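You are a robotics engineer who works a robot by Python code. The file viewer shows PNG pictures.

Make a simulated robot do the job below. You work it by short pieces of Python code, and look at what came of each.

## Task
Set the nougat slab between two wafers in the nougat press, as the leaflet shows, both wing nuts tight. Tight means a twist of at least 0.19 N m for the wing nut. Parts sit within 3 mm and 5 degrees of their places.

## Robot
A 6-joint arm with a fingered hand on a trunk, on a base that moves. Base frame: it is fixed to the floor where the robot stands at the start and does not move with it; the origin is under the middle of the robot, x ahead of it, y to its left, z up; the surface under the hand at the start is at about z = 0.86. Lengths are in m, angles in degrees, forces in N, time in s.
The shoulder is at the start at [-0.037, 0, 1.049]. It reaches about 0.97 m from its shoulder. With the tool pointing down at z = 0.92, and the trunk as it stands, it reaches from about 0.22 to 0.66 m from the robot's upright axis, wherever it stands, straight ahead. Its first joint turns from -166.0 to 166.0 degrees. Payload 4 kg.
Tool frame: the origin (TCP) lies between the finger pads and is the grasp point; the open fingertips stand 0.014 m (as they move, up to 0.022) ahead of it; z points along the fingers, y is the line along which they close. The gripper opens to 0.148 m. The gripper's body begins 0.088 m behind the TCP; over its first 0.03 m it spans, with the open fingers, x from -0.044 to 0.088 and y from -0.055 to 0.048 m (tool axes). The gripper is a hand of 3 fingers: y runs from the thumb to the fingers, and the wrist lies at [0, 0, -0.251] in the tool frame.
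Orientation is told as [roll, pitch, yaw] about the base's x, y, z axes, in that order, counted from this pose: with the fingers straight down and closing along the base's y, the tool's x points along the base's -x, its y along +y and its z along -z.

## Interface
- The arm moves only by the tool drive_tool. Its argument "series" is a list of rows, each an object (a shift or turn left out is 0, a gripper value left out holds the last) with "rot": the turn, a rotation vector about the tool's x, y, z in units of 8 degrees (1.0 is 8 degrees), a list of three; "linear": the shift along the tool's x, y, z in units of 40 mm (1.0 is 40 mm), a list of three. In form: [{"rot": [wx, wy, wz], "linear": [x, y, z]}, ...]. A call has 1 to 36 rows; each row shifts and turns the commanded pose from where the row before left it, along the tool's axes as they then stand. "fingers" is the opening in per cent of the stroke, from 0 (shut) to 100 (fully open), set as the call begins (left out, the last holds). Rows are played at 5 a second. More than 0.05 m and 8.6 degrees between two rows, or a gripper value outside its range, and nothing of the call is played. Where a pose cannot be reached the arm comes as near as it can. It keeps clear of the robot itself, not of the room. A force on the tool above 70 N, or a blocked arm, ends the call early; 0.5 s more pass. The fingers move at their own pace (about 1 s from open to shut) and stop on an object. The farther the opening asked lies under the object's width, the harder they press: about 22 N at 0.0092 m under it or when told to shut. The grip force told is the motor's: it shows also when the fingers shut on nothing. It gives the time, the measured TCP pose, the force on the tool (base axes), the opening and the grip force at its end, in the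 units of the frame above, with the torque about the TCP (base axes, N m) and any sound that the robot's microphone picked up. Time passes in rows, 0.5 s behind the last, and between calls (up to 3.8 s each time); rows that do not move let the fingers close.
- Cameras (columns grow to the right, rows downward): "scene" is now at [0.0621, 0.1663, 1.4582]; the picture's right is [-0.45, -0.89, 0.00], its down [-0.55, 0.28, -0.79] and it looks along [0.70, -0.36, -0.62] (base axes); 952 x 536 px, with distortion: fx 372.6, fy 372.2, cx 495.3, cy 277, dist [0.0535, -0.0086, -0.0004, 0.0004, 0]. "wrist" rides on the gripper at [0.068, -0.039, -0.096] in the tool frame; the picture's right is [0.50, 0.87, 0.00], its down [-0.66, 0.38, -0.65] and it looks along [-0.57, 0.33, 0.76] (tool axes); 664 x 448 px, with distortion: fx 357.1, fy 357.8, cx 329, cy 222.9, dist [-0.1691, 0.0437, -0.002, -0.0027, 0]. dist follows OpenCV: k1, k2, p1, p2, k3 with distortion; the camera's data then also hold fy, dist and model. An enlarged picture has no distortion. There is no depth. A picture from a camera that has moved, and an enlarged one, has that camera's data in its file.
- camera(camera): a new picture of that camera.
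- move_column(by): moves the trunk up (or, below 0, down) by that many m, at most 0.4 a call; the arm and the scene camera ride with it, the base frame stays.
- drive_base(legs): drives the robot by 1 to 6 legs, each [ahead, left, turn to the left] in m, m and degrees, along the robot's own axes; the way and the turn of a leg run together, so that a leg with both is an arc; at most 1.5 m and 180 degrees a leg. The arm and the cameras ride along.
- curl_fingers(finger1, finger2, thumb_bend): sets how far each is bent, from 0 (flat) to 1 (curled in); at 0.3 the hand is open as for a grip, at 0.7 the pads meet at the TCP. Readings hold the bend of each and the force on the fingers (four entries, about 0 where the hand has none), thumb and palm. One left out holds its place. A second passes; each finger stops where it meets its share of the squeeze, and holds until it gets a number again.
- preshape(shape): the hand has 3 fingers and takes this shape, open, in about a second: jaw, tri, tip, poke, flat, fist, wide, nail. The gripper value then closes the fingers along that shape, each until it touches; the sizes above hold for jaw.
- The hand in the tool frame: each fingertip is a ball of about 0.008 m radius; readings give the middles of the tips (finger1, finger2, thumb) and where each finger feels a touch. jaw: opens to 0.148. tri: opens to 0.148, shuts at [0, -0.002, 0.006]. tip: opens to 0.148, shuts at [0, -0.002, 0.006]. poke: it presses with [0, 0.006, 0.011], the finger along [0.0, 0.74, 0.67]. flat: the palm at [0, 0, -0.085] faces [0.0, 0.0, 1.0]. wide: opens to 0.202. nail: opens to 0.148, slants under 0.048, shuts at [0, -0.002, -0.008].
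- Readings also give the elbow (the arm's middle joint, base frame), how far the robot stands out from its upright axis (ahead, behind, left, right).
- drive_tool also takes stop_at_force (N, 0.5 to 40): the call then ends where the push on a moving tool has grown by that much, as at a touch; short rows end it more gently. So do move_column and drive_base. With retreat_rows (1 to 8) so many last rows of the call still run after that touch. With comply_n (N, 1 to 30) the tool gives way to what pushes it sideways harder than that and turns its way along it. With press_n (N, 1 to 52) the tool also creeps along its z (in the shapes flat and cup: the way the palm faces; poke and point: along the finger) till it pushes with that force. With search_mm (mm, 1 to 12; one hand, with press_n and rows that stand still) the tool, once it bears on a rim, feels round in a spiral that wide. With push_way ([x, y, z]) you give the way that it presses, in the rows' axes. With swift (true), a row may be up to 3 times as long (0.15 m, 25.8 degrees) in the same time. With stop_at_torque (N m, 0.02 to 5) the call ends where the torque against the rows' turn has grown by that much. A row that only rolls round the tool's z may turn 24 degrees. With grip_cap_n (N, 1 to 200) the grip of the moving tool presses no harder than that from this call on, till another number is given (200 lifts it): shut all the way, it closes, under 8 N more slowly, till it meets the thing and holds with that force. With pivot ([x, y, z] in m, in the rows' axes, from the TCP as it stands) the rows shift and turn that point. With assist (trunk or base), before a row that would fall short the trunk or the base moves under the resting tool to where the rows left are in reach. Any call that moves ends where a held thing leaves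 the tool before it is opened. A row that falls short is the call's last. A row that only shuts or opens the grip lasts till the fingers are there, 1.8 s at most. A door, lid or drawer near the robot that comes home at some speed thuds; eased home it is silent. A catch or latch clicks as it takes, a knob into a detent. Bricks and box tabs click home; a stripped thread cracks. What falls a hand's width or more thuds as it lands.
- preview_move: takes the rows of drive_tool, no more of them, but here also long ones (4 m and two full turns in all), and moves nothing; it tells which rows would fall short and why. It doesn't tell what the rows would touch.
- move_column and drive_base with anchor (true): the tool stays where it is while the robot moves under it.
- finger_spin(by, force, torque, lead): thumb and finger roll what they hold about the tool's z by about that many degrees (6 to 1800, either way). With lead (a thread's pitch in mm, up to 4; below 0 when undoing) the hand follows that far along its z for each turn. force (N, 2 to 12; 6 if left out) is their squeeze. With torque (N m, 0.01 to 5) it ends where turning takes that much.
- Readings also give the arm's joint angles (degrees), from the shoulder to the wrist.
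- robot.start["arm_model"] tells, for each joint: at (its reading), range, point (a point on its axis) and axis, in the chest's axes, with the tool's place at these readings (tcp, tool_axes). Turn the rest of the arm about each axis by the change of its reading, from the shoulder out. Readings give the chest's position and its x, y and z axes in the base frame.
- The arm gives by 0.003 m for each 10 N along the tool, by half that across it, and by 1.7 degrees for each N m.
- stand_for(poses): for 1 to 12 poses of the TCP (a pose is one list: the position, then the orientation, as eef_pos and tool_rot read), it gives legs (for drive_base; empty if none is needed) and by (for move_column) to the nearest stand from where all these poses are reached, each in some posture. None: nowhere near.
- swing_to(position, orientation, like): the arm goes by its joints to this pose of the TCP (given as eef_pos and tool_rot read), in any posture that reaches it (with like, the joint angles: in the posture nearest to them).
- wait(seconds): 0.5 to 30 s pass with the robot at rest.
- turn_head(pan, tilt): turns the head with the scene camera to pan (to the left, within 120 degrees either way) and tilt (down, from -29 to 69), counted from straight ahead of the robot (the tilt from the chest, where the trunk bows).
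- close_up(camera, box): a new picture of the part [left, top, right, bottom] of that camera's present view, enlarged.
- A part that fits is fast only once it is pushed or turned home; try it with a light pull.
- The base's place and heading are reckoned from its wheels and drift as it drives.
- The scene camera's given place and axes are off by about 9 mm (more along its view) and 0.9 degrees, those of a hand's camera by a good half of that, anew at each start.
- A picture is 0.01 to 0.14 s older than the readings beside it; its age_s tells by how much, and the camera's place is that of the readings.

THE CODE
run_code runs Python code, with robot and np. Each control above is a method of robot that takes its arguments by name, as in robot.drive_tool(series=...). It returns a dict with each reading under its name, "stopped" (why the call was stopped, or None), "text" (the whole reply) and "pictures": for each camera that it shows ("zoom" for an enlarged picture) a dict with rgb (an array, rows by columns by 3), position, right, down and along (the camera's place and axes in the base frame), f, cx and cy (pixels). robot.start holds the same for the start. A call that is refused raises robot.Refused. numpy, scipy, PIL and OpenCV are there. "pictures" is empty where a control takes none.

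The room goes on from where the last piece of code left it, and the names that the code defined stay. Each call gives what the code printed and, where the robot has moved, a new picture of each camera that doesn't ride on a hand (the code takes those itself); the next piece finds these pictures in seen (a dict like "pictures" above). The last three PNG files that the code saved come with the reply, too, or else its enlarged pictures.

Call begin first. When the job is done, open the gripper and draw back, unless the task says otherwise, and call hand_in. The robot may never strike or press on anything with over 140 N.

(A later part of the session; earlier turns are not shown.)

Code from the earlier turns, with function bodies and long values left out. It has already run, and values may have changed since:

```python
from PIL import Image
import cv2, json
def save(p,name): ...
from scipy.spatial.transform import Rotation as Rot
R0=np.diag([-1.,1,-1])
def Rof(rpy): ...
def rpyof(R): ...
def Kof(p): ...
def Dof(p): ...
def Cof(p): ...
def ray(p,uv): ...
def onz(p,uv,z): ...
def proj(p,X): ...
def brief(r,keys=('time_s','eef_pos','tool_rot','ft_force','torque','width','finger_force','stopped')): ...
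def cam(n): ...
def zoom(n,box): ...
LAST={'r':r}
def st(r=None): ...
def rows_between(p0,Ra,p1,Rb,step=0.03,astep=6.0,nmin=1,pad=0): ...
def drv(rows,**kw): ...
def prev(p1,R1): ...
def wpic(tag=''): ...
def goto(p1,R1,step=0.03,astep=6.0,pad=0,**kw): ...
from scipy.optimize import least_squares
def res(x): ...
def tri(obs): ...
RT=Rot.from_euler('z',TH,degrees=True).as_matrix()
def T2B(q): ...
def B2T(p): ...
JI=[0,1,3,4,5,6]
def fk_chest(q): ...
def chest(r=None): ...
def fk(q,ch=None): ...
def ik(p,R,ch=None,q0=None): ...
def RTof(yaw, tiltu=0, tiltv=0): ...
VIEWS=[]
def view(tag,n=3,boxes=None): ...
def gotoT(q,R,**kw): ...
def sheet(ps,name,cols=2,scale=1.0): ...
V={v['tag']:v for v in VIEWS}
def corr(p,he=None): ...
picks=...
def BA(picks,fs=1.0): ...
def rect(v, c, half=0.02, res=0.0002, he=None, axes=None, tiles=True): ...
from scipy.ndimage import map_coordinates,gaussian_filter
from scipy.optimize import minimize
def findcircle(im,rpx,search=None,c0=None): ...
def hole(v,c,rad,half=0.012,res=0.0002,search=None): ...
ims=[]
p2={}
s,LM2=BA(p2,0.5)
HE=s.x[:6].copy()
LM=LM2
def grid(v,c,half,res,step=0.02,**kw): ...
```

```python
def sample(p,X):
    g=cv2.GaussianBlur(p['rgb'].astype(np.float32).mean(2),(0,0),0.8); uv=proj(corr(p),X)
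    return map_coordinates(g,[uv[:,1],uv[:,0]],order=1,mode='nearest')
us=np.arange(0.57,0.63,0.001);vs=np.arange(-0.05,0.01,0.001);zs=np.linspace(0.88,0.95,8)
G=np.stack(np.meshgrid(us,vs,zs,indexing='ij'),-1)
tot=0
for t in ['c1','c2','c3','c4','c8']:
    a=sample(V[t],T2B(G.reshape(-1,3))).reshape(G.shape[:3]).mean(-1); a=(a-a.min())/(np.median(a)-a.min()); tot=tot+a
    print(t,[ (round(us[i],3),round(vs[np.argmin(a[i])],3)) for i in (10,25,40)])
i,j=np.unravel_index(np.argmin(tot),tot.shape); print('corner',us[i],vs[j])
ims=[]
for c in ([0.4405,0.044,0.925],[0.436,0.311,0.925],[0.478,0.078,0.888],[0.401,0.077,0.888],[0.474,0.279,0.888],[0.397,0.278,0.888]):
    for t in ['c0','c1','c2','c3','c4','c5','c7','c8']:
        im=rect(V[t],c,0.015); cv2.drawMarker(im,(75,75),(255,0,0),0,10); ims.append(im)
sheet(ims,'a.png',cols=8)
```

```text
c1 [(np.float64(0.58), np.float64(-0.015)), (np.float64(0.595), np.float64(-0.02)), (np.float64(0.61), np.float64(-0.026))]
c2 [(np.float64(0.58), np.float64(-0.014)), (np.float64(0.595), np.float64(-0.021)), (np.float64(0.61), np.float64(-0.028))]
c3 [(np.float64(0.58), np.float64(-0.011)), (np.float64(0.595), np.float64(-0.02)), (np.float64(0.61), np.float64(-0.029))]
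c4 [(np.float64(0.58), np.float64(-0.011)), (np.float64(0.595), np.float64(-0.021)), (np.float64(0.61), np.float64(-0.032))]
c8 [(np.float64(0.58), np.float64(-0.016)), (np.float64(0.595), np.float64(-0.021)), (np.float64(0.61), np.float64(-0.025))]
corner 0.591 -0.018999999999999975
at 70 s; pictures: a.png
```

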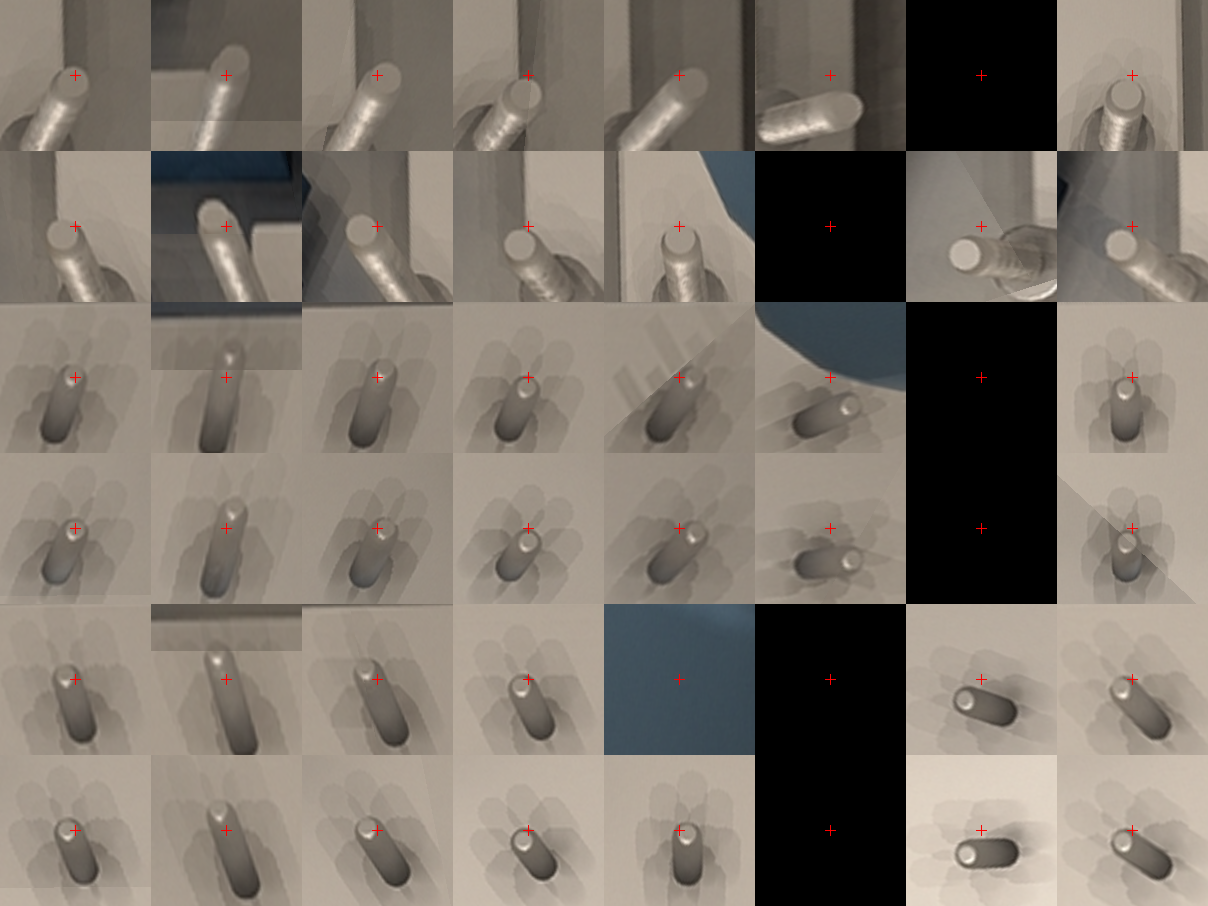

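```python
def triR(c,obs,res=0.0002,n=75):
    o=[]
    for t,(x,y) in obs.items():
        p=corr(V[t] if isinstance(t,str) else t); X=T2B(np.array(c)+[-(y-n)*res,-(x-n)*res,0]); o.append((p,proj(p,X)[0]))
    X,e=tri(o); return B2T(X),e
PL={}
for n,c,o in [('stR',[0.4405,0.044,0.925],dict(c0=(73,82),c1=(83,60),c2=(84,77),c3=(72,94),c4=(89,82),c5=(93,107),c8=(69,94))),
('stL',[0.436,0.311,0.925],dict(c0=(62,84),c1=(61,63),c2=(59,79),c3=(66,94),c4=(76,90),c7=(59,104),c8=(63,93))),
('FR',[0.478,0.078,0.888],dict(c0=(74,74),c1=(81,53),c2=(82,68),c3=(74,85),c5=(94,103),c8=(68,86))),
('NR',[0.401,0.077,0.888],dict(c0=(75,75),c1=(83,56),c2=(84,74),c3=(75,88),c4=(93,79),c5=(96,107),c8=(69,89))),
('FL',[0.474,0.279,0.888],dict(c0=(65,71),c1=(65,52),c2=(63,64),c3=(66,82),c7=(59,95),c8=(63,84))),
('NL',[0.397,0.278,0.888],dict(c0=(66,74),c1=(66,55),c2=(65,72),c3=(68,84),c4=(83,78),c7=(60,100),c8=(64,86)))]:
    PL[n],e=triR(c,o); print(n,PL[n],np.abs(e).max())
def ext(r):
    x,y,h=r['robot x, y, heading']; Rr=Rot.from_euler('z',h,degrees=True).as_matrix(); p=Rr.T@(np.array(r['eef_pos'])-[x,y,0]); so=r['stands out']
    return 'ahead %.3f right %.3f (tcp %.3f %.3f)'%(so[0]-p[0],so[3]+p[1],p[0],p[1])
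r=gotoT([0.36,0.14,1.15],RTof(-30),pad=1); print(ext(r))
for f in (50,30,10,0):
    r=drv([{'linear':[0,0,0]}]*4,fingers=f); print(f,ext(r),r['width'],r['bend'],r['fingertips'])
r=drv([{'linear':[0,0,0]}]*2,fingers=30)
for yaw in (-60,-90,-120):
    r=gotoT([0.36,0.095,1.15],RTof(yaw),pad=1); print(yaw,ext(r))
save(cam('scene'),'a.png')
```

```text
stR [0.4329 0.0466 0.9331] 0.9
stL [0.4296 0.3104 0.9311] 0.8
FR [0.4705 0.0799 0.8975] 0.6
NR [0.3945 0.0788 0.8983] 0.8
FL [0.4687 0.2784 0.8956] 0.6
NL [0.3922 0.2768 0.8964] 0.8
ahead 0.091 right 0.084 (tcp 0.513 -0.188)
50 ahead 0.077 right 0.074 (tcp 0.513 -0.188) 0.0741 [0.5, 0.5, 0.5] [[0.0388, 0.0224, 0.0048], [-0.0379, 0.0233, 0.0055], [0.0, -0.0454, 0.0056]]
30 ahead 0.069 right 0.072 (tcp 0.513 -0.188) 0.0444 [0.59, 0.59, 0.58] [[0.025, 0.0149, 0.0057], [-0.0252, 0.0151, 0.0063], [0.0006, -0.0306, 0.0056]]
10 ahead 0.058 right 0.072 (tcp 0.513 -0.188) 0.014 [0.66, 0.66, 0.66] [[0.013, 0.0081, 0.006], [-0.0131, 0.0085, 0.006], [0.0001, -0.0151, 0.0059]]
0 ahead 0.051 right 0.072 (tcp 0.513 -0.188) 0.0 [0.71, 0.71, 0.7] [[0.0052, 0.0047, 0.0061], [-0.0053, 0.0045, 0.0062], [0.0008, -0.0052, 0.0062]]
-60 ahead 0.064 right 0.053 (tcp 0.513 -0.235)
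-90 ahead 0.051 right 0.066 (tcp 0.514 -0.233)
-120 ahead 0.065 right 0.070 (tcp 0.512 -0.233)
at 86 s; pictures: scene, a.png
```

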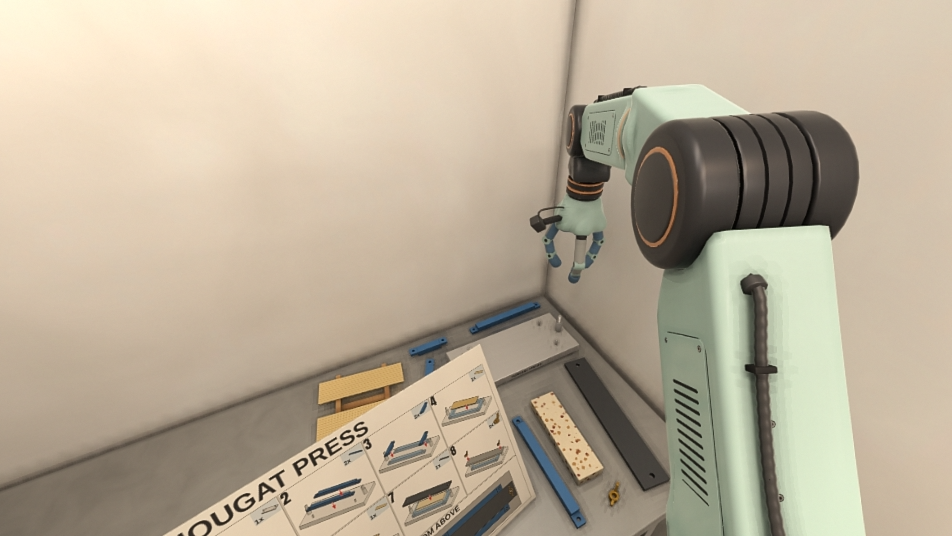

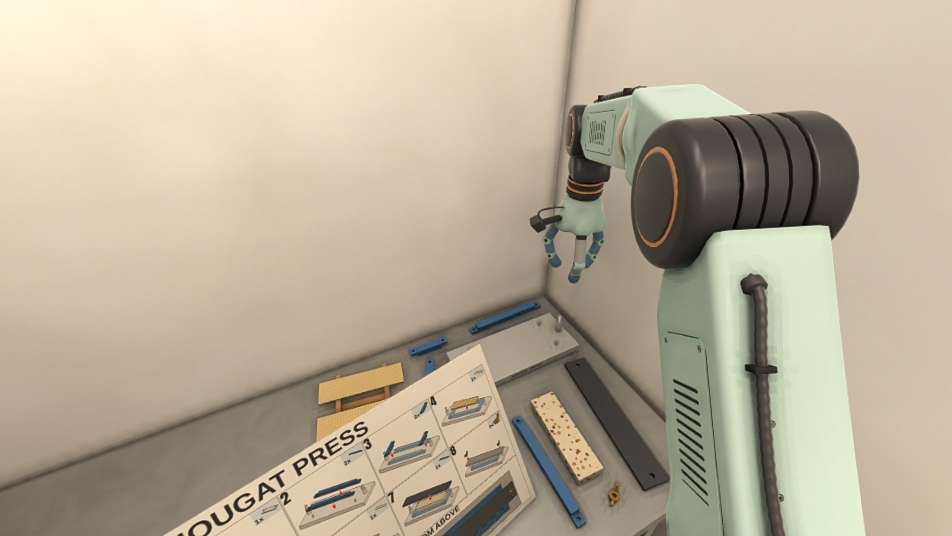

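```python
r=gotoT([0.30,0.16,1.15],RTof(-60),pad=1)
sc=cam('scene'); p,R,pts=fk(r['joint angles'])
im=np.ascontiguousarray(sc['rgb']).copy()
for X,rad in [(pts[3],0.06),(pts[4],0.05),((pts[4]+pts[5])/2,0.045),(pts[5],0.05),(pts[6],0.04),(p-0.11*R[:,2],0.05),((pts[1]+pts[3])/2,0.06)]:
    uv=proj(sc,X)[0]; d=(X-sc['position'])@sc['along']; cv2.circle(im,(int(uv[0]),int(uv[1])),int(rad/d*372),(255,0,0),1); cv2.drawMarker(im,(int(uv[0]),int(uv[1])),(255,0,0),0,6)
Image.fromarray(im).save('a.png')
Image.fromarray(grid(V['c6'],[0.19,0.19,0.86],(0.2,0.22),0.0005)).save('b.png')
Image.fromarray(grid(V['c5'],[0.19,0.19,0.884],(0.2,0.22),0.0005)).save('c.png')
print('TR',B2T(tri([(corr(V['c5']),(175,38)),(corr(V['c1']),(604,388)),(corr(V['c3']),(663,152)),(corr(V['c8']),(459,294))])[0]))
print('TR',tri([(corr(V['c5']),(175,38)),(corr(V['c1']),(604,388))]))
print('BR',B2T(onz(corr(V['c5']),(179,75),0.86)),B2T(onz(corr(V['c6']),(252,201),0.86)),B2T(onz(corr(V['c1']),(482,18),0.86)),B2T(onz(corr(V['c7']),(399,201),0.86)))
```

```text
TR [0.2777 0.3341 1.125 ]
TR (array([ 0.6605, -0.1243,  1.124 ]), [[-0.3, -0.1], [-0.2, 0.0]])
BR [[0.1279 0.3012 0.86  ]] [[0.1305 0.303  0.86  ]] [[0.1313 0.3004 0.86  ]] [[0.1311 0.3001 0.86  ]]
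at 88 s; pictures: scene, a.png, b.png, c.png
```

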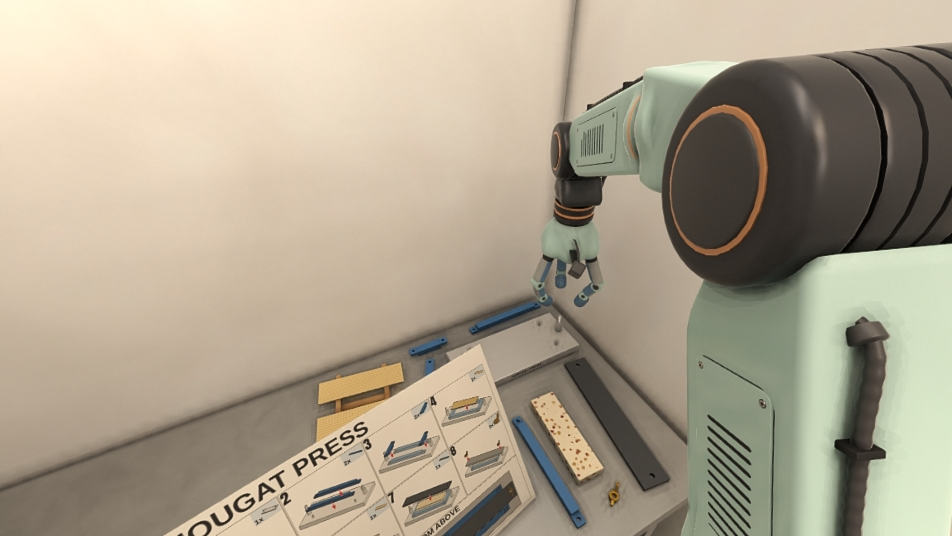

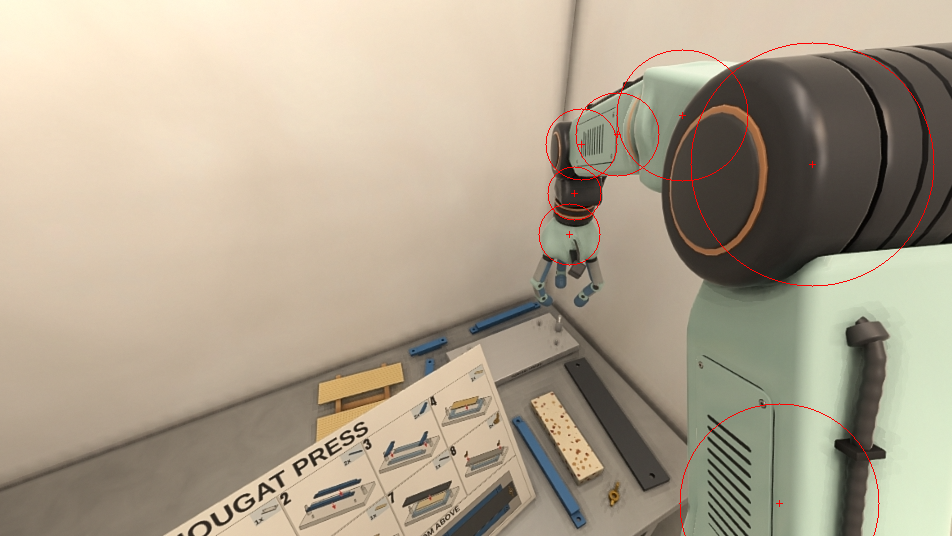

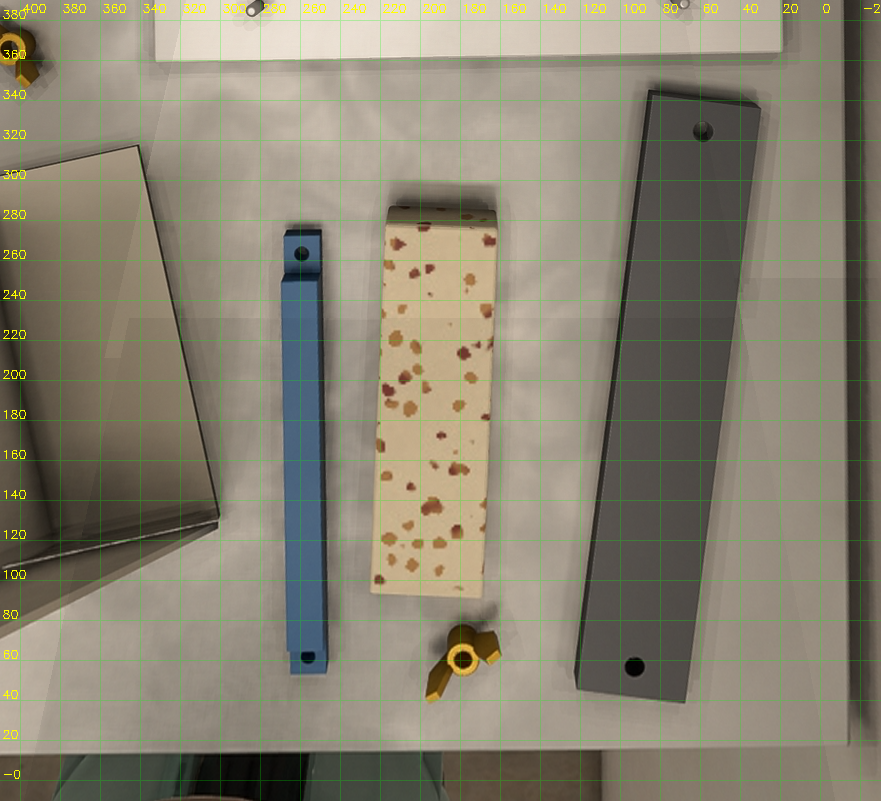

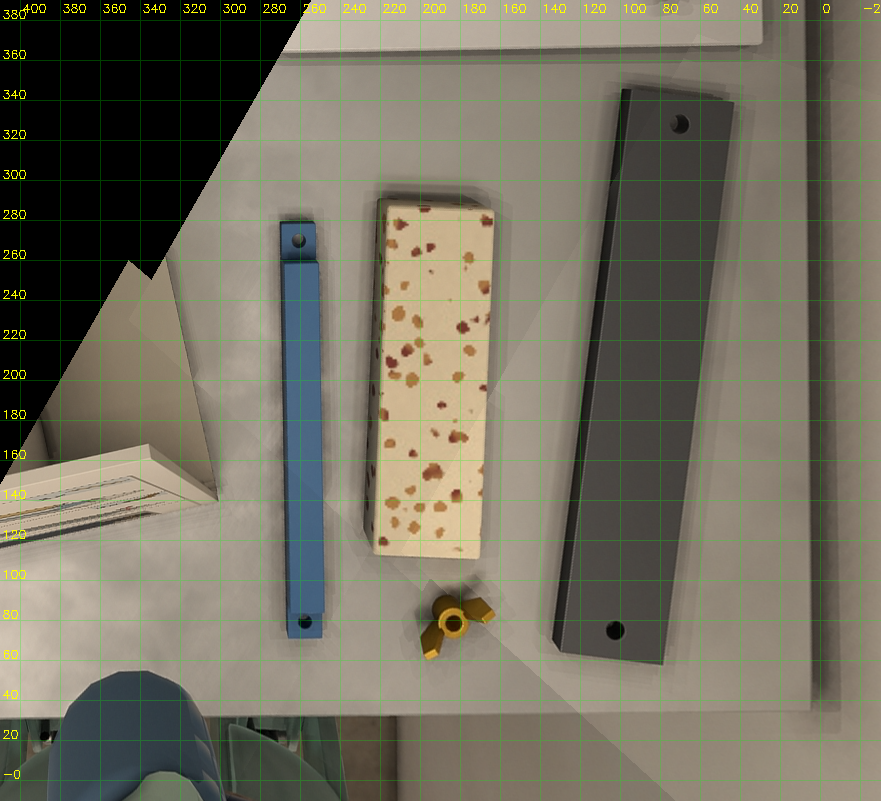

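```python
WALL_U,WALL_V=0.594,-0.020
LF=np.array([[0.131,0.301,0.86],[0.278,0.334,1.125]]); LDIR=np.array([0.184-0.265,0.743-0.341,0]); LDIR/=np.linalg.norm(LDIR)
def leafdist(X):
    a=LF[0];e1=LF[1]-LF[0];L1=np.linalg.norm(e1);e1=e1/L1;e2=LDIR-e1*(LDIR@e1);e2/=np.linalg.norm(e2)
    d=X-a; s1=np.clip(d@e1,0,L1);s2=np.clip(d@e2,0,0.42)
    return np.linalg.norm(d-np.outer(s1,e1)-np.outer(s2,e2),axis=1)-0.001
def spheres(p,R,f,q=None,ch=None):
    S=[];rk=np.interp(f,[0,10,30,50,100],[0.039,0.046,0.057,0.065,0.075]);rt=0.008+0.074*f/100
    for az,nm in ((30,'f1'),(150,'f2'),(270,'th')):
        d=np.array([np.cos(np.radians(az)),np.sin(np.radians(az)),0]);a=d*0.036+[0,0,-0.085];b=d*rk+[0,0,-0.04];c=d*rt+[0,0,0.006]
        for t in np.linspace(0,1,5): S.append((p+R@(a+(b-a)*t),0.012,nm));S.append((p+R@(b+(c-b)*t),0.012-0.003*t,nm))
    for z,rr in ((-0.108,0.048),(-0.125,0.048),(-0.16,0.04),(-0.2,0.042),(-0.251,0.052)): S.append((p+R@[0,0,z],rr,'palm' if z>-0.13 else 'wrist'))
    S.append((p+R@[0.075,-0.043,-0.107],0.028,'cam'));S.append((p+R@[0.05,-0.03,-0.125],0.022,'cam'))
    if q is not None:
        _,_,pts=fk(q,ch)
        for t in np.linspace(0,1,8): S.append((pts[5]+(pts[4]-pts[5])*t,0.048+0.012*t,'fore'));S.append((pts[1]+(pts[3]-pts[1])*t,0.068,'upper'))
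        S.append((pts[3],0.085,'elbow'));S.append(((pts[3]+pts[4])/2,0.065,'elbow'))
    return S
def clear(p,R,f,q=None,ch=None):
    S=spheres(p,R,f,q,ch);X=B2T(np.array([s[0] for s in S]));rr=np.array([s[1] for s in S]);o={}
    for n,d in (('back',WALL_U-X[:,0]-rr),('right',X[:,1]-WALL_V-rr),('leaf',leafdist(X)-rr)):
        k=np.argmin(d);o[n]=(round(float(d[k])*1000),S[k][2])
    return o
def seedq(p,R,ch):
    c,Rc=ch;d=Rc.T@(p-c);j1=-np.degrees(np.arctan2(d[1],d[0]));hd=np.degrees(np.arctan2(Rc[1,0],Rc[0,0]));yaw=rpyof(R)[2]
    j7=(-(yaw-hd)-90-j1+180)%360-180
    return [j1,20,0,85,0,60,j7]
def check(qT,R,f=30,ch=None,name=''):
    ch=ch or chest();p=T2B(qT);q,e=ik(p,R,ch,seedq(p,R,ch)); print(name,np.round(qT,3),'q',np.round(q[JI]).astype(int),'err %.1f'%e,clear(p,R,f,q,ch))
def standch(u,v,top=False):
    c,pitch=(np.array([-0.0425,0,1.1623]),np.arcsin(0.0859)) if top else (np.array([-0.0675,0,1.0543]),np.arcsin(0.179))
    return T2B([u,v,0])+RT@c,RT@Rot.from_euler('y',-pitch*-1).as_matrix()
print(standch(-0.152,0.331,True),chest())
tests=[('rail1',[0.169,0.262,0.875],RTof(0),25),('rail1t',[0.169,0.262,0.875],RTof(0,0,6),25),('rail2',[0.557,0.134,0.875],RTof(-90,12),25),('rail2b',[0.54,0.134,0.875],RTof(-90,0),25),('sr1',[0.548,0.359,0.875],RTof(-90,6),25),('sr2',[0.455,0.385,0.875],RTof(-22),25),
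('w1',[0.517,0.52,0.885],RTof(-98),55),('w2',[0.428,0.535,0.885],RTof(-98),55),('nut2',[0.365,0.393,0.88],RTof(-90),30),('nut1',[0.07,0.18,0.88],RTof(-30),30),('slab',[0.198,0.204,0.88],RTof(0),55),('lid',[0.197,0.09,0.875],RTof(-7),55),('lidb',[0.197,0.067,0.875],RTof(173),55),('stR',[0.433,0.047,0.95],RTof(-60),30),('stL',[0.43,0.31,0.95],RTof(-60),30),('srR',[0.432,0.073,0.895],RTof(180),25)]
for ch in (standch(-0.07,0.33),standch(-0.11,0.33,True)):
    for n,qT,R,f in tests: check(qT,R,f,ch,n)
    print()
save(sc,'a.png')
```

```text
(array([ 0.1957, -0.2091,  1.1623]), array([[ 0.981 , -0.1747,  0.0846],
       [ 0.174 ,  0.9846,  0.015 ],
       [-0.0859,  0.    ,  0.9963]])) (array([ 0.196 , -0.2076,  1.1632]), array([[ 0.9815, -0.1717,  0.085 ],
       [ 0.171 ,  0.9852,  0.0148],
       [-0.0863,  0.0001,  0.9963]]))
rail1 [0.169 0.262 0.875] q [  15   -2  144    6   28 -109] err 0.0 {'back': (366, 'f2'), 'right': (211, 'cam'), 'leaf': (10, 'palm')}
rail1t [0.169 0.262 0.875] q [  20    0  143   18   31 -125] err 0.0 {'back': (366, 'f2'), 'right': (200, 'cam'), 'leaf': (15, 'f1')}
rail2 [0.557 0.134 0.875] q [ 18  43  65   9  51 -23] err 0.0 {'back': (7, 'f2'), 'right': (95, 'f2'), 'leaf': (86, 'elbow')}
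rail2b [0.54  0.134 0.875] q [ 17  49  52   3  70 -18] err 0.0 {'back': (2, 'wrist'), 'right': (95, 'f2'), 'leaf': (55, 'elbow')}
sr1 [0.548 0.359 0.875] q [-3 40 70 -1 55  3] err 0.0 {'back': (9, 'palm'), 'right': (278, 'elbow'), 'leaf': (61, 'elbow')}
sr2 [0.455 0.385 0.875] q [ -6  30  88  -1  52 -61] err 0.0 {'back': (73, 'f2'), 'right': (282, 'upper'), 'leaf': (59, 'fore')}
w1 [0.517 0.52  0.885] q [-18  43  61  -3  66  27] err 0.0 {'back': (24, 'f1'), 'right': (282, 'upper'), 'leaf': (46, 'elbow')}
w2 [0.428 0.535 0.885] q [-22  31  86  -5  54  32] err 0.0 {'back': (113, 'f1'), 'right': (282, 'upper'), 'leaf': (66, 'fore')}
nut2 [0.365 0.393 0.88 ] q [ -8  19 108  -2  43   9] err 0.0 {'back': (177, 'wrist'), 'right': (282, 'upper'), 'leaf': (23, 'fore')}
nut1 [0.07 0.18 0.88] q [  43   -3  147   12   34 -113] err 19.0 {'back': (451, 'fore'), 'right': (131, 'fore'), 'leaf': (111, 'f1')}
slab [0.198 0.204 0.88 ] q [  24    3  136    8   32 -120] err 0.0 {'back': (327, 'f2'), 'right': (146, 'th'), 'leaf': (60, 'f1')}
lid [0.197 0.09  0.875] q [  40   12  126   12   35 -132] err 0.0 {'back': (324, 'f2'), 'right': (32, 'th'), 'leaf': (164, 'f1')}
lidb [0.197 0.067 0.875] q [ 43  13 123  12  36  45] err 0.0 {'back': (289, 'cam'), 'right': (35, 'wrist'), 'leaf': (168, 'th')}
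stR [0.433 0.047 0.95 ] q [ 29  33  71   5  67 -61] err 0.0 {'back': (100, 'f2'), 'right': (15, 'wrist'), 'leaf': (165, 'elbow')}
stL [0.43 0.31 0.95] q [  2  21  91   0  58 -32] err 0.0 {'back': (103, 'f2'), 'right': (258, 'elbow'), 'leaf': (74, 'cam')}
srR [0.432 0.073 0.895] q [27 34 79  5 58 61] err 0.0 {'back': (59, 'cam'), 'right': (41, 'wrist'), 'leaf': (151, 'elbow')}

rail1 [0.169 0.262 0.875] q [  13   25  143    9    7 -112] err 0.0 {'back': (366, 'f2'), 'right': (211, 'cam'), 'leaf': (10, 'palm')}
rail1t [0.169 0.262 0.875] q [  18   26  142   38   12 -145] err 0.0 {'back': (366, 'f2'), 'right': (200, 'cam'), 'leaf': (15, 'f1')}
rail2 [0.557 0.134 0.875] q [ 17  59  61   7  43 -22] err 0.0 {'back': (7, 'f2'), 'right': (95, 'f2'), 'leaf': (119, 'elbow')}
rail2b [0.54  0.134 0.875] q [ 16  66  46   2  63 -17] err 0.0 {'back': (2, 'wrist'), 'right': (95, 'f2'), 'leaf': (84, 'elbow')}
sr1 [0.548 0.359 0.875] q [-3 57 66 -1 47  3] err 0.0 {'back': (9, 'palm'), 'right': (280, 'elbow'), 'leaf': (90, 'fore')}
sr2 [0.455 0.385 0.875] q [ -5  48  85  -1  42 -62] err 0.0 {'back': (73, 'f2'), 'right': (282, 'upper'), 'leaf': (82, 'fore')}
w1 [0.517 0.52  0.885] q [-17  60  58  -2  58  25] err 0.0 {'back': (24, 'f1'), 'right': (282, 'upper'), 'leaf': (82, 'elbow')}
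w2 [0.428 0.535 0.885] q [-20  48  84  -2  44  30] err 0.0 {'back': (113, 'f1'), 'right': (282, 'upper'), 'leaf': (89, 'fore')}
nut2 [0.365 0.393 0.88 ] q [ -7  38 106  -1  31   8] err 0.0 {'back': (177, 'wrist'), 'right': (282, 'upper'), 'leaf': (37, 'fore')}
nut1 [0.07 0.18 0.88] q [  38   25  147   18   10 -115] err 18.7 {'back': (445, 'fore'), 'right': (132, 'fore'), 'leaf': (111, 'f1')}
slab [0.198 0.204 0.88 ] q [  21   27  135    8   13 -119] err 0.0 {'back': (327, 'f2'), 'right': (146, 'th'), 'leaf': (60, 'f1')}
lid [0.197 0.09  0.875] q [  37   32  125    9   19 -128] err 0.0 {'back': (324, 'f2'), 'right': (32, 'th'), 'leaf': (164, 'f1')}
lidb [0.197 0.067 0.875] q [ 39  33 122   9  21  50] err 0.0 {'back': (289, 'cam'), 'right': (35, 'wrist'), 'leaf': (168, 'th')}
stR [0.433 0.047 0.95 ] q [ 27  47  73   3  56 -59] err 0.0 {'back': (100, 'f2'), 'right': (15, 'wrist'), 'leaf': (214, 'elbow')}
stL [0.43 0.31 0.95] q [  2  37  92   0  46 -32] err 0.0 {'back': (103, 'f2'), 'right': (256, 'elbow'), 'leaf': (74, 'cam')}
srR [0.432 0.073 0.895] q [25 50 77  3 49 63] err 0.0 {'back': (59, 'cam'), 'right': (41, 'wrist'), 'leaf': (188, 'fore')}
at 88 s; pictures: a.png
```

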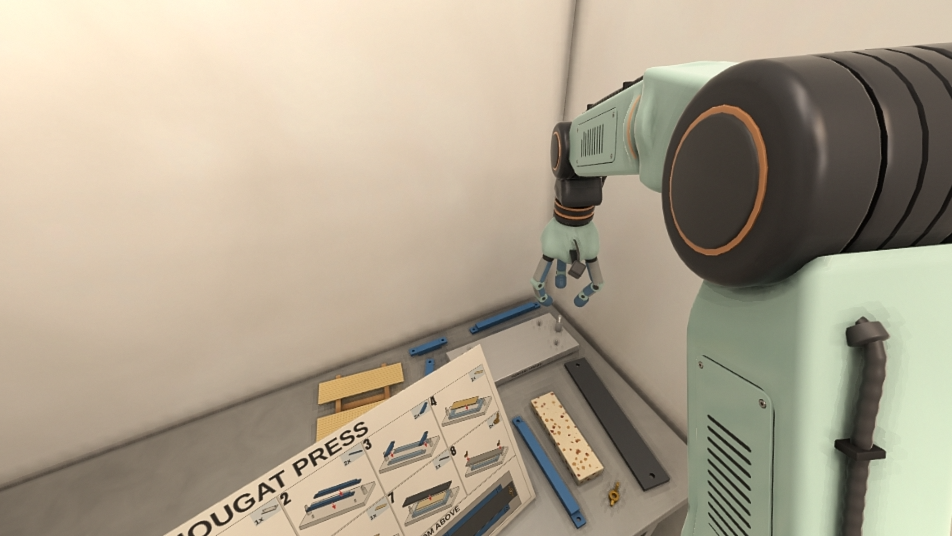

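```python
r=robot.move_column(by=-0.08,anchor=True); LAST['r']=r; print(r['chest position'],r['chest axes'],r['trunk travel left (down, up)'])
r=robot.drive_base(legs=[[0.06,0,0]]); LAST['r']=r; print(r['text']); x,y,h=r['robot x, y, heading']; print(B2T([x,y,0]))
r=drv([{'linear':[0,0,0]}]*4,fingers=100)
r=gotoT([0.27,0.16,1.10],RTof(-30,-12),pad=3); brief(r); v=view('d0')
sheet([v],'a.png',cols=1)
ims=[]
for n in ['lidF','r1F','r2R','r2L','s1R','s1L','s2F','s2N']:
    X,rr,sc,im=hole(v,B2T(LM[n]),0.0049 if n[0]=='l' else 0.0036); ims.append(im); print(n,np.round((X-B2T(LM[n]))*1000,1),round(rr*1000,1),round(sc,1))
sheet(ims,'b.png',cols=8)
```

```text
[0.1741, -0.2121, 1.0814] [[0.9714, 0.1692, -0.1667], [-0.1717, 0.9852, 0.0], [0.1642, 0.0286, 0.986]] [-0.229, 0.088]
time_s: 91.3
eef_pos: [0.7746, -0.2816, 1.15]
tool_rot: [-0.3, 0.0, -50.2]
ft_force: [-0.1, 0.0, 0.2]
torque: [0.02, 0.05, 0.0]
width: 0.0436
finger_force: 0.0
shape: jaw
bend: [0.58, 0.58, 0.58]
finger forces: [0.0, 0.1, 0.0, 0.0, 0.0, 0.1]
fingertips: [[0.0263, 0.0154, 0.0061], [-0.0263, 0.0149, 0.0062], [-0.0009, -0.0297, 0.0062]]
joint angles: [21.7, 12.1, 0.0, 77.1, 3.3, 82.0, -51.8]
elbow: [0.4362, -0.209, 1.4116]
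trunk travel left (down, up): [-0.229, 0.088]
robot x, y, heading: [0.2978, -0.1907, 9.9]
stands out: [0.519, 0.301, 0.363, 0.26]
chest position: [0.2357, -0.2017, 1.081]
chest axes: [[0.9714, 0.1683, -0.1676], [-0.1707, 0.9853, 0.0], [0.1652, 0.0286, 0.9858]]
head pan, tilt: [-27.1, 37.9]
[-0.0907  0.3312  0.    ]
{'time_s': 95.0, 'eef_pos': [0.6825, -0.2977, 1.0989], 'tool_rot': [-6.1, 10.4, -20.5], 'ft_force': [0.6, 0.6, -0.2], 'torque': [0.02, -0.02, -0.01], 'width': 0.1472, 'finger_force': 0.1, 'stopped': None}
lidF [ 0.6 -0.1  0. ] 4.9 3.1
r1F [0.9 0.3 0. ] 3.6 4.3
r2R [ 0.9 -0.7  0. ] 3.5 4.3
r2L [ 1.6 -0.4  0. ] 3.6 4.7
s1R [ 2. -0.  0.] 3.6 5.1
s1L [-3.1 -5.7  0. ] 4.3 2.5
s2F [1.9 0.3 0. ] 3.6 5.3
s2N [1.7 0.3 0. ] 3.4 3.3
at 95 s; pictures: scene, a.png, b.png
```

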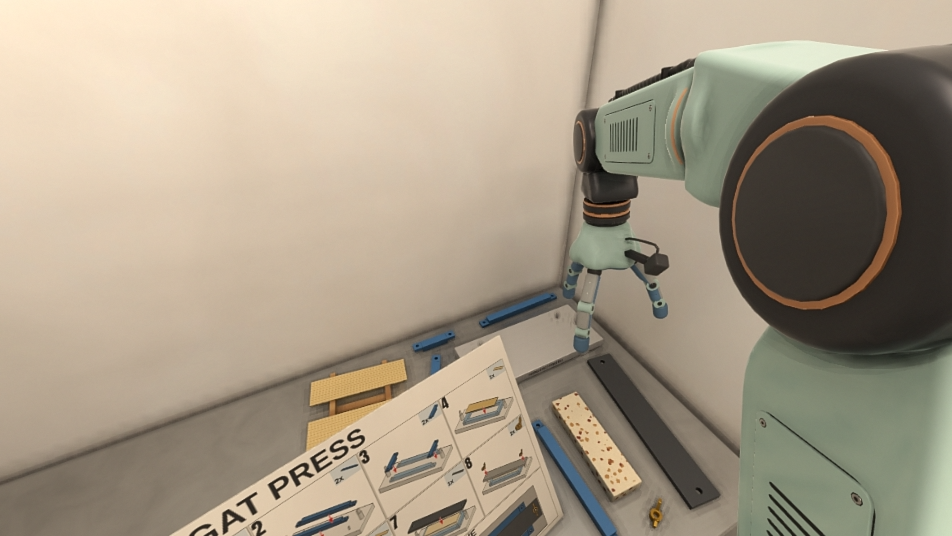

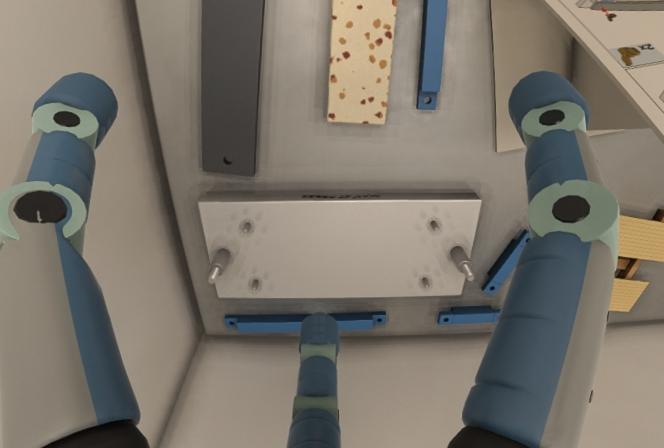

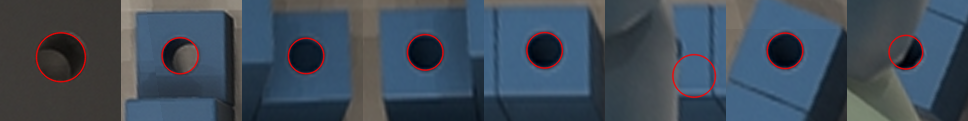

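```python
ZR={'linear':[0,0,0]}
def pose(r=None):
    r=r or LAST['r']; p,R=st(r); e=Rot.from_matrix(RT.T@R@R0).as_euler('xyz',degrees=True)
    return 'T %s rpy %s F %s w %.4f ff %.1f %s'%(np.round(B2T(p)*1000,1),np.round(e,1),np.round(np.array(r['ft_force'])@RT,1),r['width'],r['finger_force'],r['stopped'] or '')
def fine(qT,R,tol=0.0004,atol=0.25,n=3,**kw):
    for i in range(n):
        p,Rm=st(); e=np.linalg.norm(B2T(p)-qT); a=np.degrees(Rot.from_matrix(Rm.T@R).magnitude())
        if e<tol and a<atol: break
        r=gotoT(qT,R,pad=2,**kw)
        if r['stopped']: break
    return LAST['r']
def moveT(d,step=0.01,pad=0,**kw):
    p,R=st(); return drv(rows_between(p,R,p+RT@np.array(d,float),R,step,pad=pad),**kw)
r=drv([ZR]*3,fingers=5)
r=gotoT([0.325,0.17,0.93],RTof(-60)); print(pose())
for i in range(3): r=drv([ZR]*2); print(pose())
fine(np.array([0.325,0.17,0.89]),RTof(-60)); print(pose())
r=moveT([0,0,-0.024],step=0.001,stop_at_force=3); print(pose()); print(r['text'])
r=robot.wait(seconds=1); LAST['r']=r; print(pose())
r=moveT([0,0,0.005],step=0.005,pad=2); print(pose())
save(wpic(),'a.png')
```

```text
T [324.8 172.1 929.6] rpy [ -0.2   0.  -60.2] F [0.2 0.9 0.4] w 0.0069 ff 0.1 
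T [324.5 172.1 930. ] rpy [ -0.2   0.1 -60. ] F [ 0.9 -0.6  0.2] w 0.0069 ff 0.0 
T [324.5 172.1 930.1] rpy [ -0.2   0.1 -60. ] F [0.1 0.5 0.9] w 0.0069 ff 0.1 
T [324.5 172.1 930.1] rpy [ -0.2   0.1 -60. ] F [-0.2 -0.8 -0.6] w 0.0069 ff 0.0 
T [326.9 169.1 890.6] rpy [  0.3   0.4 -60. ] F [-0.6 -0.9 -0.8] w 0.0069 ff 0.1 
T [326.4 169.7 874.8] rpy [  0.1   0.5 -60. ] F [-0.5  0.1 -0.1] w 0.0080 ff 0.0 stopped in row 17: the force on the tool changed by as much as was asked; the commanded pose now lies on the row's line, as far along as the tool got
time_s: 107.7
eef_pos: [0.7367, -0.2769, 0.8748]
tool_rot: [0.1, 0.5, -49.9]
ft_force: [-0.5, 0.0, -0.1]
torque: [-0.01, 0.01, -0.03]
width: 0.008
finger_force: 0.0
shape: jaw
bend: [0.69, 0.68, 0.68]
finger forces: [0.0, 0.1, 0.0, 0.0, 0.0, 0.1]
fingertips: [[0.0099, 0.0052, 0.0045], [-0.0099, 0.0048, 0.006], [0.0003, -0.0111, 0.0062]]
joint angles: [20.4, 23.6, 0.0, 108.5, 5.9, 39.2, -54.9]
elbow: [0.4952, -0.2199, 1.3732]
joints allow a turn about the tool's z of: [220.0, -110.0]
trunk travel left (down, up): [-0.229, 0.088]
robot x, y, heading: [0.2982, -0.1907, 9.9]
stands out: [0.476, 0.301, 0.363, 0.26]
chest position: [0.2359, -0.203, 1.0802]
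chest axes: [[0.9715, 0.1683, -0.1668], [-0.1707, 0.9853, 0.0], [0.1644, 0.0285, 0.986]]
head pan, tilt: [-27.1, 37.9]
stopped in row 17: the force on the tool changed by as much as was asked; the commanded pose now lies on the row's line, as far along as the tool got
T [326.4 169.7 874.8] rpy [  0.1   0.5 -60. ] F [ 0.1 -0.1 -0.4] w 0.0080 ff 0.1 
T [326.9 167.7 880. ] rpy [  0.1   0.5 -60. ] F [-0.7  0.7 -0.1] w 0.0080 ff 0.1
at 109 s; pictures: scene, a.png
```

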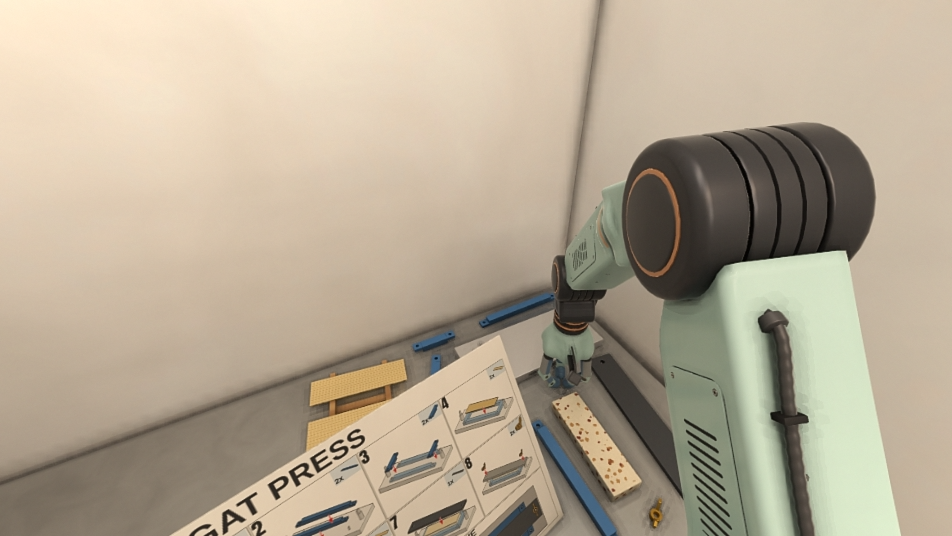

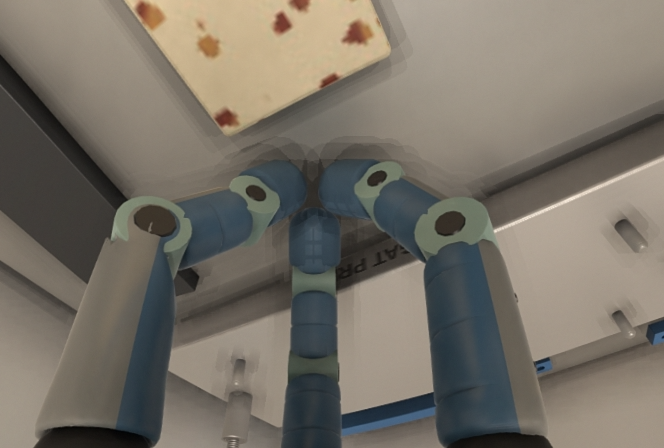

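```python
r=moveT([0,0,0.05],step=0.02,pad=2); print(pose())
def show(r): print(pose(r),np.round(B2T(r['chest position'])*1000,1),r['robot x, y, heading'],r['time_s'])
p0=B2T(r['eef_pos'])
for d in ([0,0,0],[0,0,0],[0,.001,0],[0,.001,0],[0,.001,0],[0,-.001,0],[0,-.001,0],[0,-.001,0],[.001,0,0],[.001,0,0],[-.001,0,0],[-.001,0,0],[0,0,-.001],[0,0,-.001],[0,0,.001],[0,0,.001],[0,0,-.01],[0,0,.01],[0,0,0]):
    r=moveT(d,pad=2); print(np.array(d)*1000,end=' '); show(r)
for i in range(3):
    r=robot.wait(seconds=1); LAST['r']=r; show(r)
save(wpic(),'a.png')
```

```text
T [327.2 170.1 932.4] rpy [  0.1   0.5 -60. ] F [-0.1 -0.8  0. ] w 0.0080 ff 0.1 
[0 0 0] T [327.  170.1 932.3] rpy [  0.1   0.5 -60. ] F [0.4 0.5 0.2] w 0.0080 ff 0.0  [-153.8  329.9 1080.2] [0.2982, -0.1907, 9.9] 111.2
[0 0 0] T [327.  170.1 932.3] rpy [  0.1   0.5 -60. ] F [ 0.1 -0.1  0.7] w 0.0080 ff 0.1  [-153.7  329.9 1080.2] [0.2982, -0.1907, 9.9] 111.9
[0. 1. 0.] T [326.6 168.1 930.8] rpy [  0.1   0.5 -60. ] F [-0.7 -0.2 -0.3] w 0.0080 ff 0.1  [-153.7  329.9 1080.2] [0.2982, -0.1907, 9.9] 112.6
[0. 1. 0.] T [326.4 170.6 930.9] rpy [  0.1   0.5 -60. ] F [-0.2  0.  -0.4] w 0.0080 ff 0.0  [-153.7  329.9 1080.2] [0.2982, -0.1907, 9.9] 113.3
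[0. 1. 0.] T [325.2 172.7 929.1] rpy [  0.1   0.5 -60. ] F [0.7 0.3 0.4] w 0.0080 ff 0.0  [-153.7  329.9 1080.2] [0.2982, -0.1907, 9.9] 114.0
[ 0. -1.  0.] T [326.9 170.9 930.7] rpy [  0.2   0.4 -60. ] F [0.6 0.3 0.5] w 0.0080 ff 0.1  [-153.7  329.9 1080.2] [0.2982, -0.1907, 9.9] 114.7
[ 0. -1.  0.] T [326.7 169.8 931. ] rpy [  0.2   0.4 -60. ] F [-0.4  0.2  0.1] w 0.0080 ff 0.1  [-153.8  329.9 1080.2] [0.2982, -0.1907, 9.9] 115.4
[ 0. -1.  0.] T [326.7 169.8 930.9] rpy [  0.2   0.4 -60.1] F [0.6 0.5 0.3] w 0.0080 ff 0.0  [-153.7  329.9 1080.2] [0.2982, -0.1907, 9.9] 116.1
[1. 0. 0.] T [327.  169.4 928.9] rpy [  0.2   0.4 -60.1] F [ 0.4  0.7 -0.6] w 0.0080 ff 0.0  [-153.8  329.9 1080.2] [0.2982, -0.1907, 9.9] 116.8
[1. 0. 0.] T [327.7 169.5 928.7] rpy [  0.2   0.4 -60.1] F [0.1 0.5 0.5] w 0.0080 ff 0.1  [-153.8  329.9 1080.2] [0.2982, -0.1907, 9.9] 117.5
[-1.  0.  0.] T [328.2 169.9 929.4] rpy [  0.2   0.4 -60.1] F [-0.   1.   0.1] w 0.0080 ff 0.1  [-153.7  329.9 1080.2] [0.2982, -0.1907, 9.9] 118.3
[-1.  0.  0.] T [326.5 168.9 929.4] rpy [  0.2   0.4 -60.1] F [-1.4  0.2 -0.6] w 0.0080 ff 0.0  [-153.7  329.9 1080.2] [0.2982, -0.1907, 9.9] 119.0
[ 0.  0. -1.] T [326.6 168.8 929.4] rpy [  0.2   0.4 -60.1] F [-0.6 -0.1 -0.3] w 0.0080 ff 0.1  [-153.7  329.9 1080.2] [0.2982, -0.1907, 9.9] 119.7
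[ 0.  0. -1.] T [327.5 169.1 929.2] rpy [  0.2   0.4 -60.1] F [-0.3 -0.6 -0.1] w 0.0080 ff 0.0  [-153.8  329.9 1080.2] [0.2982, -0.1907, 9.9] 120.4
[0. 0. 1.] T [327.5 169.1 929.2] rpy [  0.2   0.4 -60.1] F [-0.4  0.1  0.4] w 0.0080 ff 0.0  [-153.7  329.9 1080.2] [0.2982, -0.1907, 9.9] 121.1
[0. 0. 1.] T [325.8 167.9 928.7] rpy [  0.2   0.4 -60.1] F [-0.4 -0.   0.5] w 0.0080 ff 0.1  [-153.7  329.9 1080.2] [0.2982, -0.1907, 9.9] 121.8
[  0.   0. -10.] T [327.  169.4 919.3] rpy [  0.2   0.5 -60.1] F [0.3 0.6 0.5] w 0.0080 ff 0.1  [-153.8  329.9 1080.2] [0.2982, -0.1907, 9.9] 122.5
[ 0.  0. 10.] T [326.8 167.9 929.4] rpy [  0.2   0.4 -60.1] F [-0.2  0.2  0.1] w 0.0080 ff 0.1  [-153.6  329.9 1080.2] [0.2982, -0.1907, 9.9] 123.2
[0 0 0] T [326.6 168.  929.4] rpy [  0.2   0.4 -60.1] F [-0.6 -0.2  0.5] w 0.0080 ff 0.1  [-153.8  329.9 1080.2] [0.2982, -0.1907, 9.9] 123.9
T [326.6 168.  929.4] rpy [  0.2   0.4 -60.1] F [0.4 0.4 0.1] w 0.0080 ff 0.1  [-153.7  329.9 1080.2] [0.2982, -0.1907, 9.9] 124.9
T [326.6 168.  929.4] rpy [  0.2   0.4 -60.1] F [ 0.9 -0.4  0.1] w 0.0080 ff 0.1  [-153.7  329.9 1080.2] [0.2982, -0.1907, 9.9] 125.9
T [326.6 168.  929.4] rpy [  0.2   0.4 -60.1] F [-0.7  0.3 -0.5] w 0.0080 ff 0.0  [-153.7  329.9 1080.2] [0.2982, -0.1907, 9.9] 126.9
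at 127 s; pictures: scene, a.png
```

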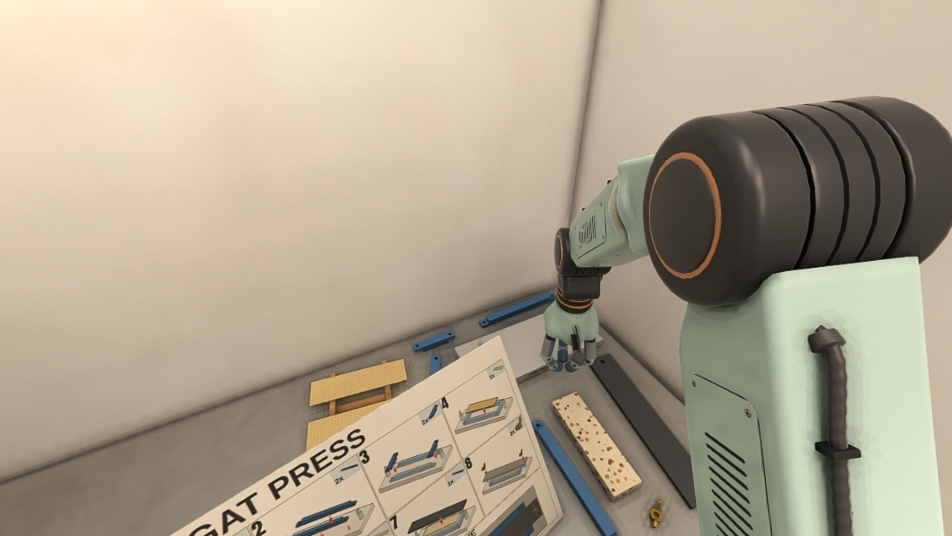

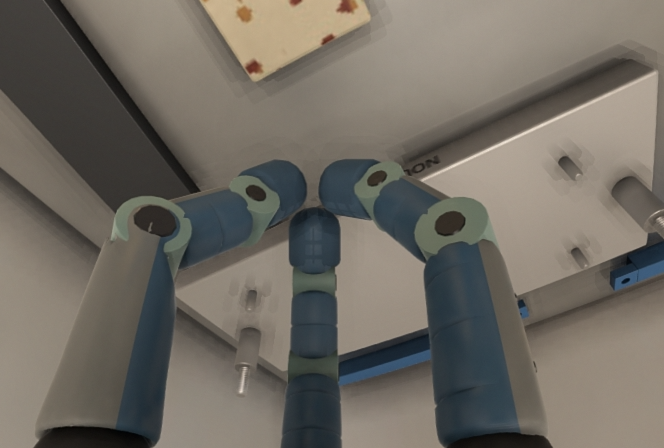

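```python
p_ref,R_ref=st()
def cmdrow(d): return [{'linear':(R_ref.T@RT@np.array(d,float)/0.04).tolist()},ZR,ZR]
z0=zoom('wrist',[200,0,380,110]); 
def topimg(z): 
    q=dict(z0); q['rgb']=z['rgb']; return rect(q,[0.277,0.19,0.882],0.02,0.0001,tiles=False)
i0=topimg(z0); acc=np.zeros(3); 
for d in ([0,.001,0],[0,.001,0],[0,.001,0],[0,-.001,0],[0,-.001,0],[0,-.001,0],[.001,0,0],[.001,0,0],[-.001,0,0],[-.001,0,0],[0,.0003,0],[0,.0003,0],[0,-.0006,0],[0,0,.01],[0,0,-.01]):
    r=drv(cmdrow(d)); acc+=d; z=zoom('wrist',[200,0,380,110]); i1=topimg(z)
    a=cv2.cvtColor(i0,cv2.COLOR_RGB2GRAY);b=cv2.cvtColor(i1,cv2.COLOR_RGB2GRAY)
    m=cv2.matchTemplate(b,a[120:300,120:300],cv2.TM_CCOEFF_NORMED); _,mx,_,loc=cv2.minMaxLoc(m)
    print('cmd',np.round(acc*1000,1),'read',np.round((B2T(r['eef_pos'])-B2T(p_ref))*1000,1),'campos',np.round((B2T(z['position'])-B2T(z0['position']))*1000,1),'img',(loc[1]-120)/10,(loc[0]-120)/10,round(mx,2),'fk',np.round((B2T(fk(r['joint angles'])[0])-B2T(p_ref))*1000,1))
sheet([i0,i1],'a.png')
```

```text
cmd [0. 1. 0.] read [1.  2.3 0. ] campos [0.9 0.1 0.9] img 0.5 0.9 0.99 fk [ 0.9  0.7 -0.8]
cmd [0. 2. 0.] read [-1.2  3.1  0.2] campos [0.8 2.5 0.2] img 0.0 2.3 0.9 fk [-0.1  2.  -0.9]
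cmd [0. 3. 0.] read [0.7 5.  0.4] campos [0.7 1.8 0.2] img 0.5 3.2 0.9 fk [ 1.2  3.4 -0.6]
cmd [0. 2. 0.] read [0.7 4.1 1.3] campos [0.7 2.5 0.6] img 0.0 2.3 0.9 fk [ 0.3  1.8 -0.9]
cmd [0. 1. 0.] read [ 0.1  1.6 -0.2] campos [ 0.7  1.  -0.6] img -0.5 1.4 0.9 fk [ 0.   1.  -0.9]
cmd [0. 0. 0.] read [-0.1  1.7  1.2] campos [ 1.   1.3 -0.4] img 0.5 0.9 0.99 fk [ 0.8  0.7 -0.8]
cmd [1. 0. 0.] read [2.1 0.6 1.5] campos [ 3.1  0.4 -0.2] img 1.8 -0.6 0.73 fk [ 2.4 -0.7 -0.5]
cmd [2. 0. 0.] read [2.3 1.9 0.7] campos [ 3.   1.8 -0.3] img 2.3 0.2 0.73 fk [ 2.7  0.1 -0.5]
cmd [1. 0. 0.] read [ 0.4  1.5 -0.4] campos [ 1.2 -0.2  0.2] img 0.4 0.7 0.9 fk [ 0.7 -0.2 -1.1]
cmd [0. 0. 0.] read [-0.1  0.6  0.1] campos [-0.3  0.2  0.4] img -0.1 -0.2 0.99 fk [ 0.4 -0.9 -0.7]
cmd [0.  0.3 0. ] read [-0.2  0.6  0.1] campos [-0.3  0.2  0.3] img 0.0 0.0 0.99 fk [ 0.3 -0.9 -0.7]
cmd [0.  0.6 0. ] read [0.2 1.9 1.9] campos [ 0.2  0.7 -0.1] img 0.2 0.4 0.92 fk [ 0.1  0.1 -0.4]
cmd [0. 0. 0.] read [0.2 1.9 1.8] campos [ 0.2  0.6 -0.1] img 0.1 0.2 0.93 fk [ 0.1  0.1 -0.4]
cmd [ 0.  0. 10.] read [ 1.3  0.2 10.6] campos [ 0.6 -0.9 10.2] img 1.1 -2.2 0.74 fk [ 0.6 -1.2 10.1]
cmd [0. 0. 0.] read [-1.9  0.5  2.2] campos [ 0.3 -0.2  0.2] img -0.3 -0.5 0.93 fk [-0.5 -0.6  0.6]
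at 137 s; pictures: scene, a.png
```

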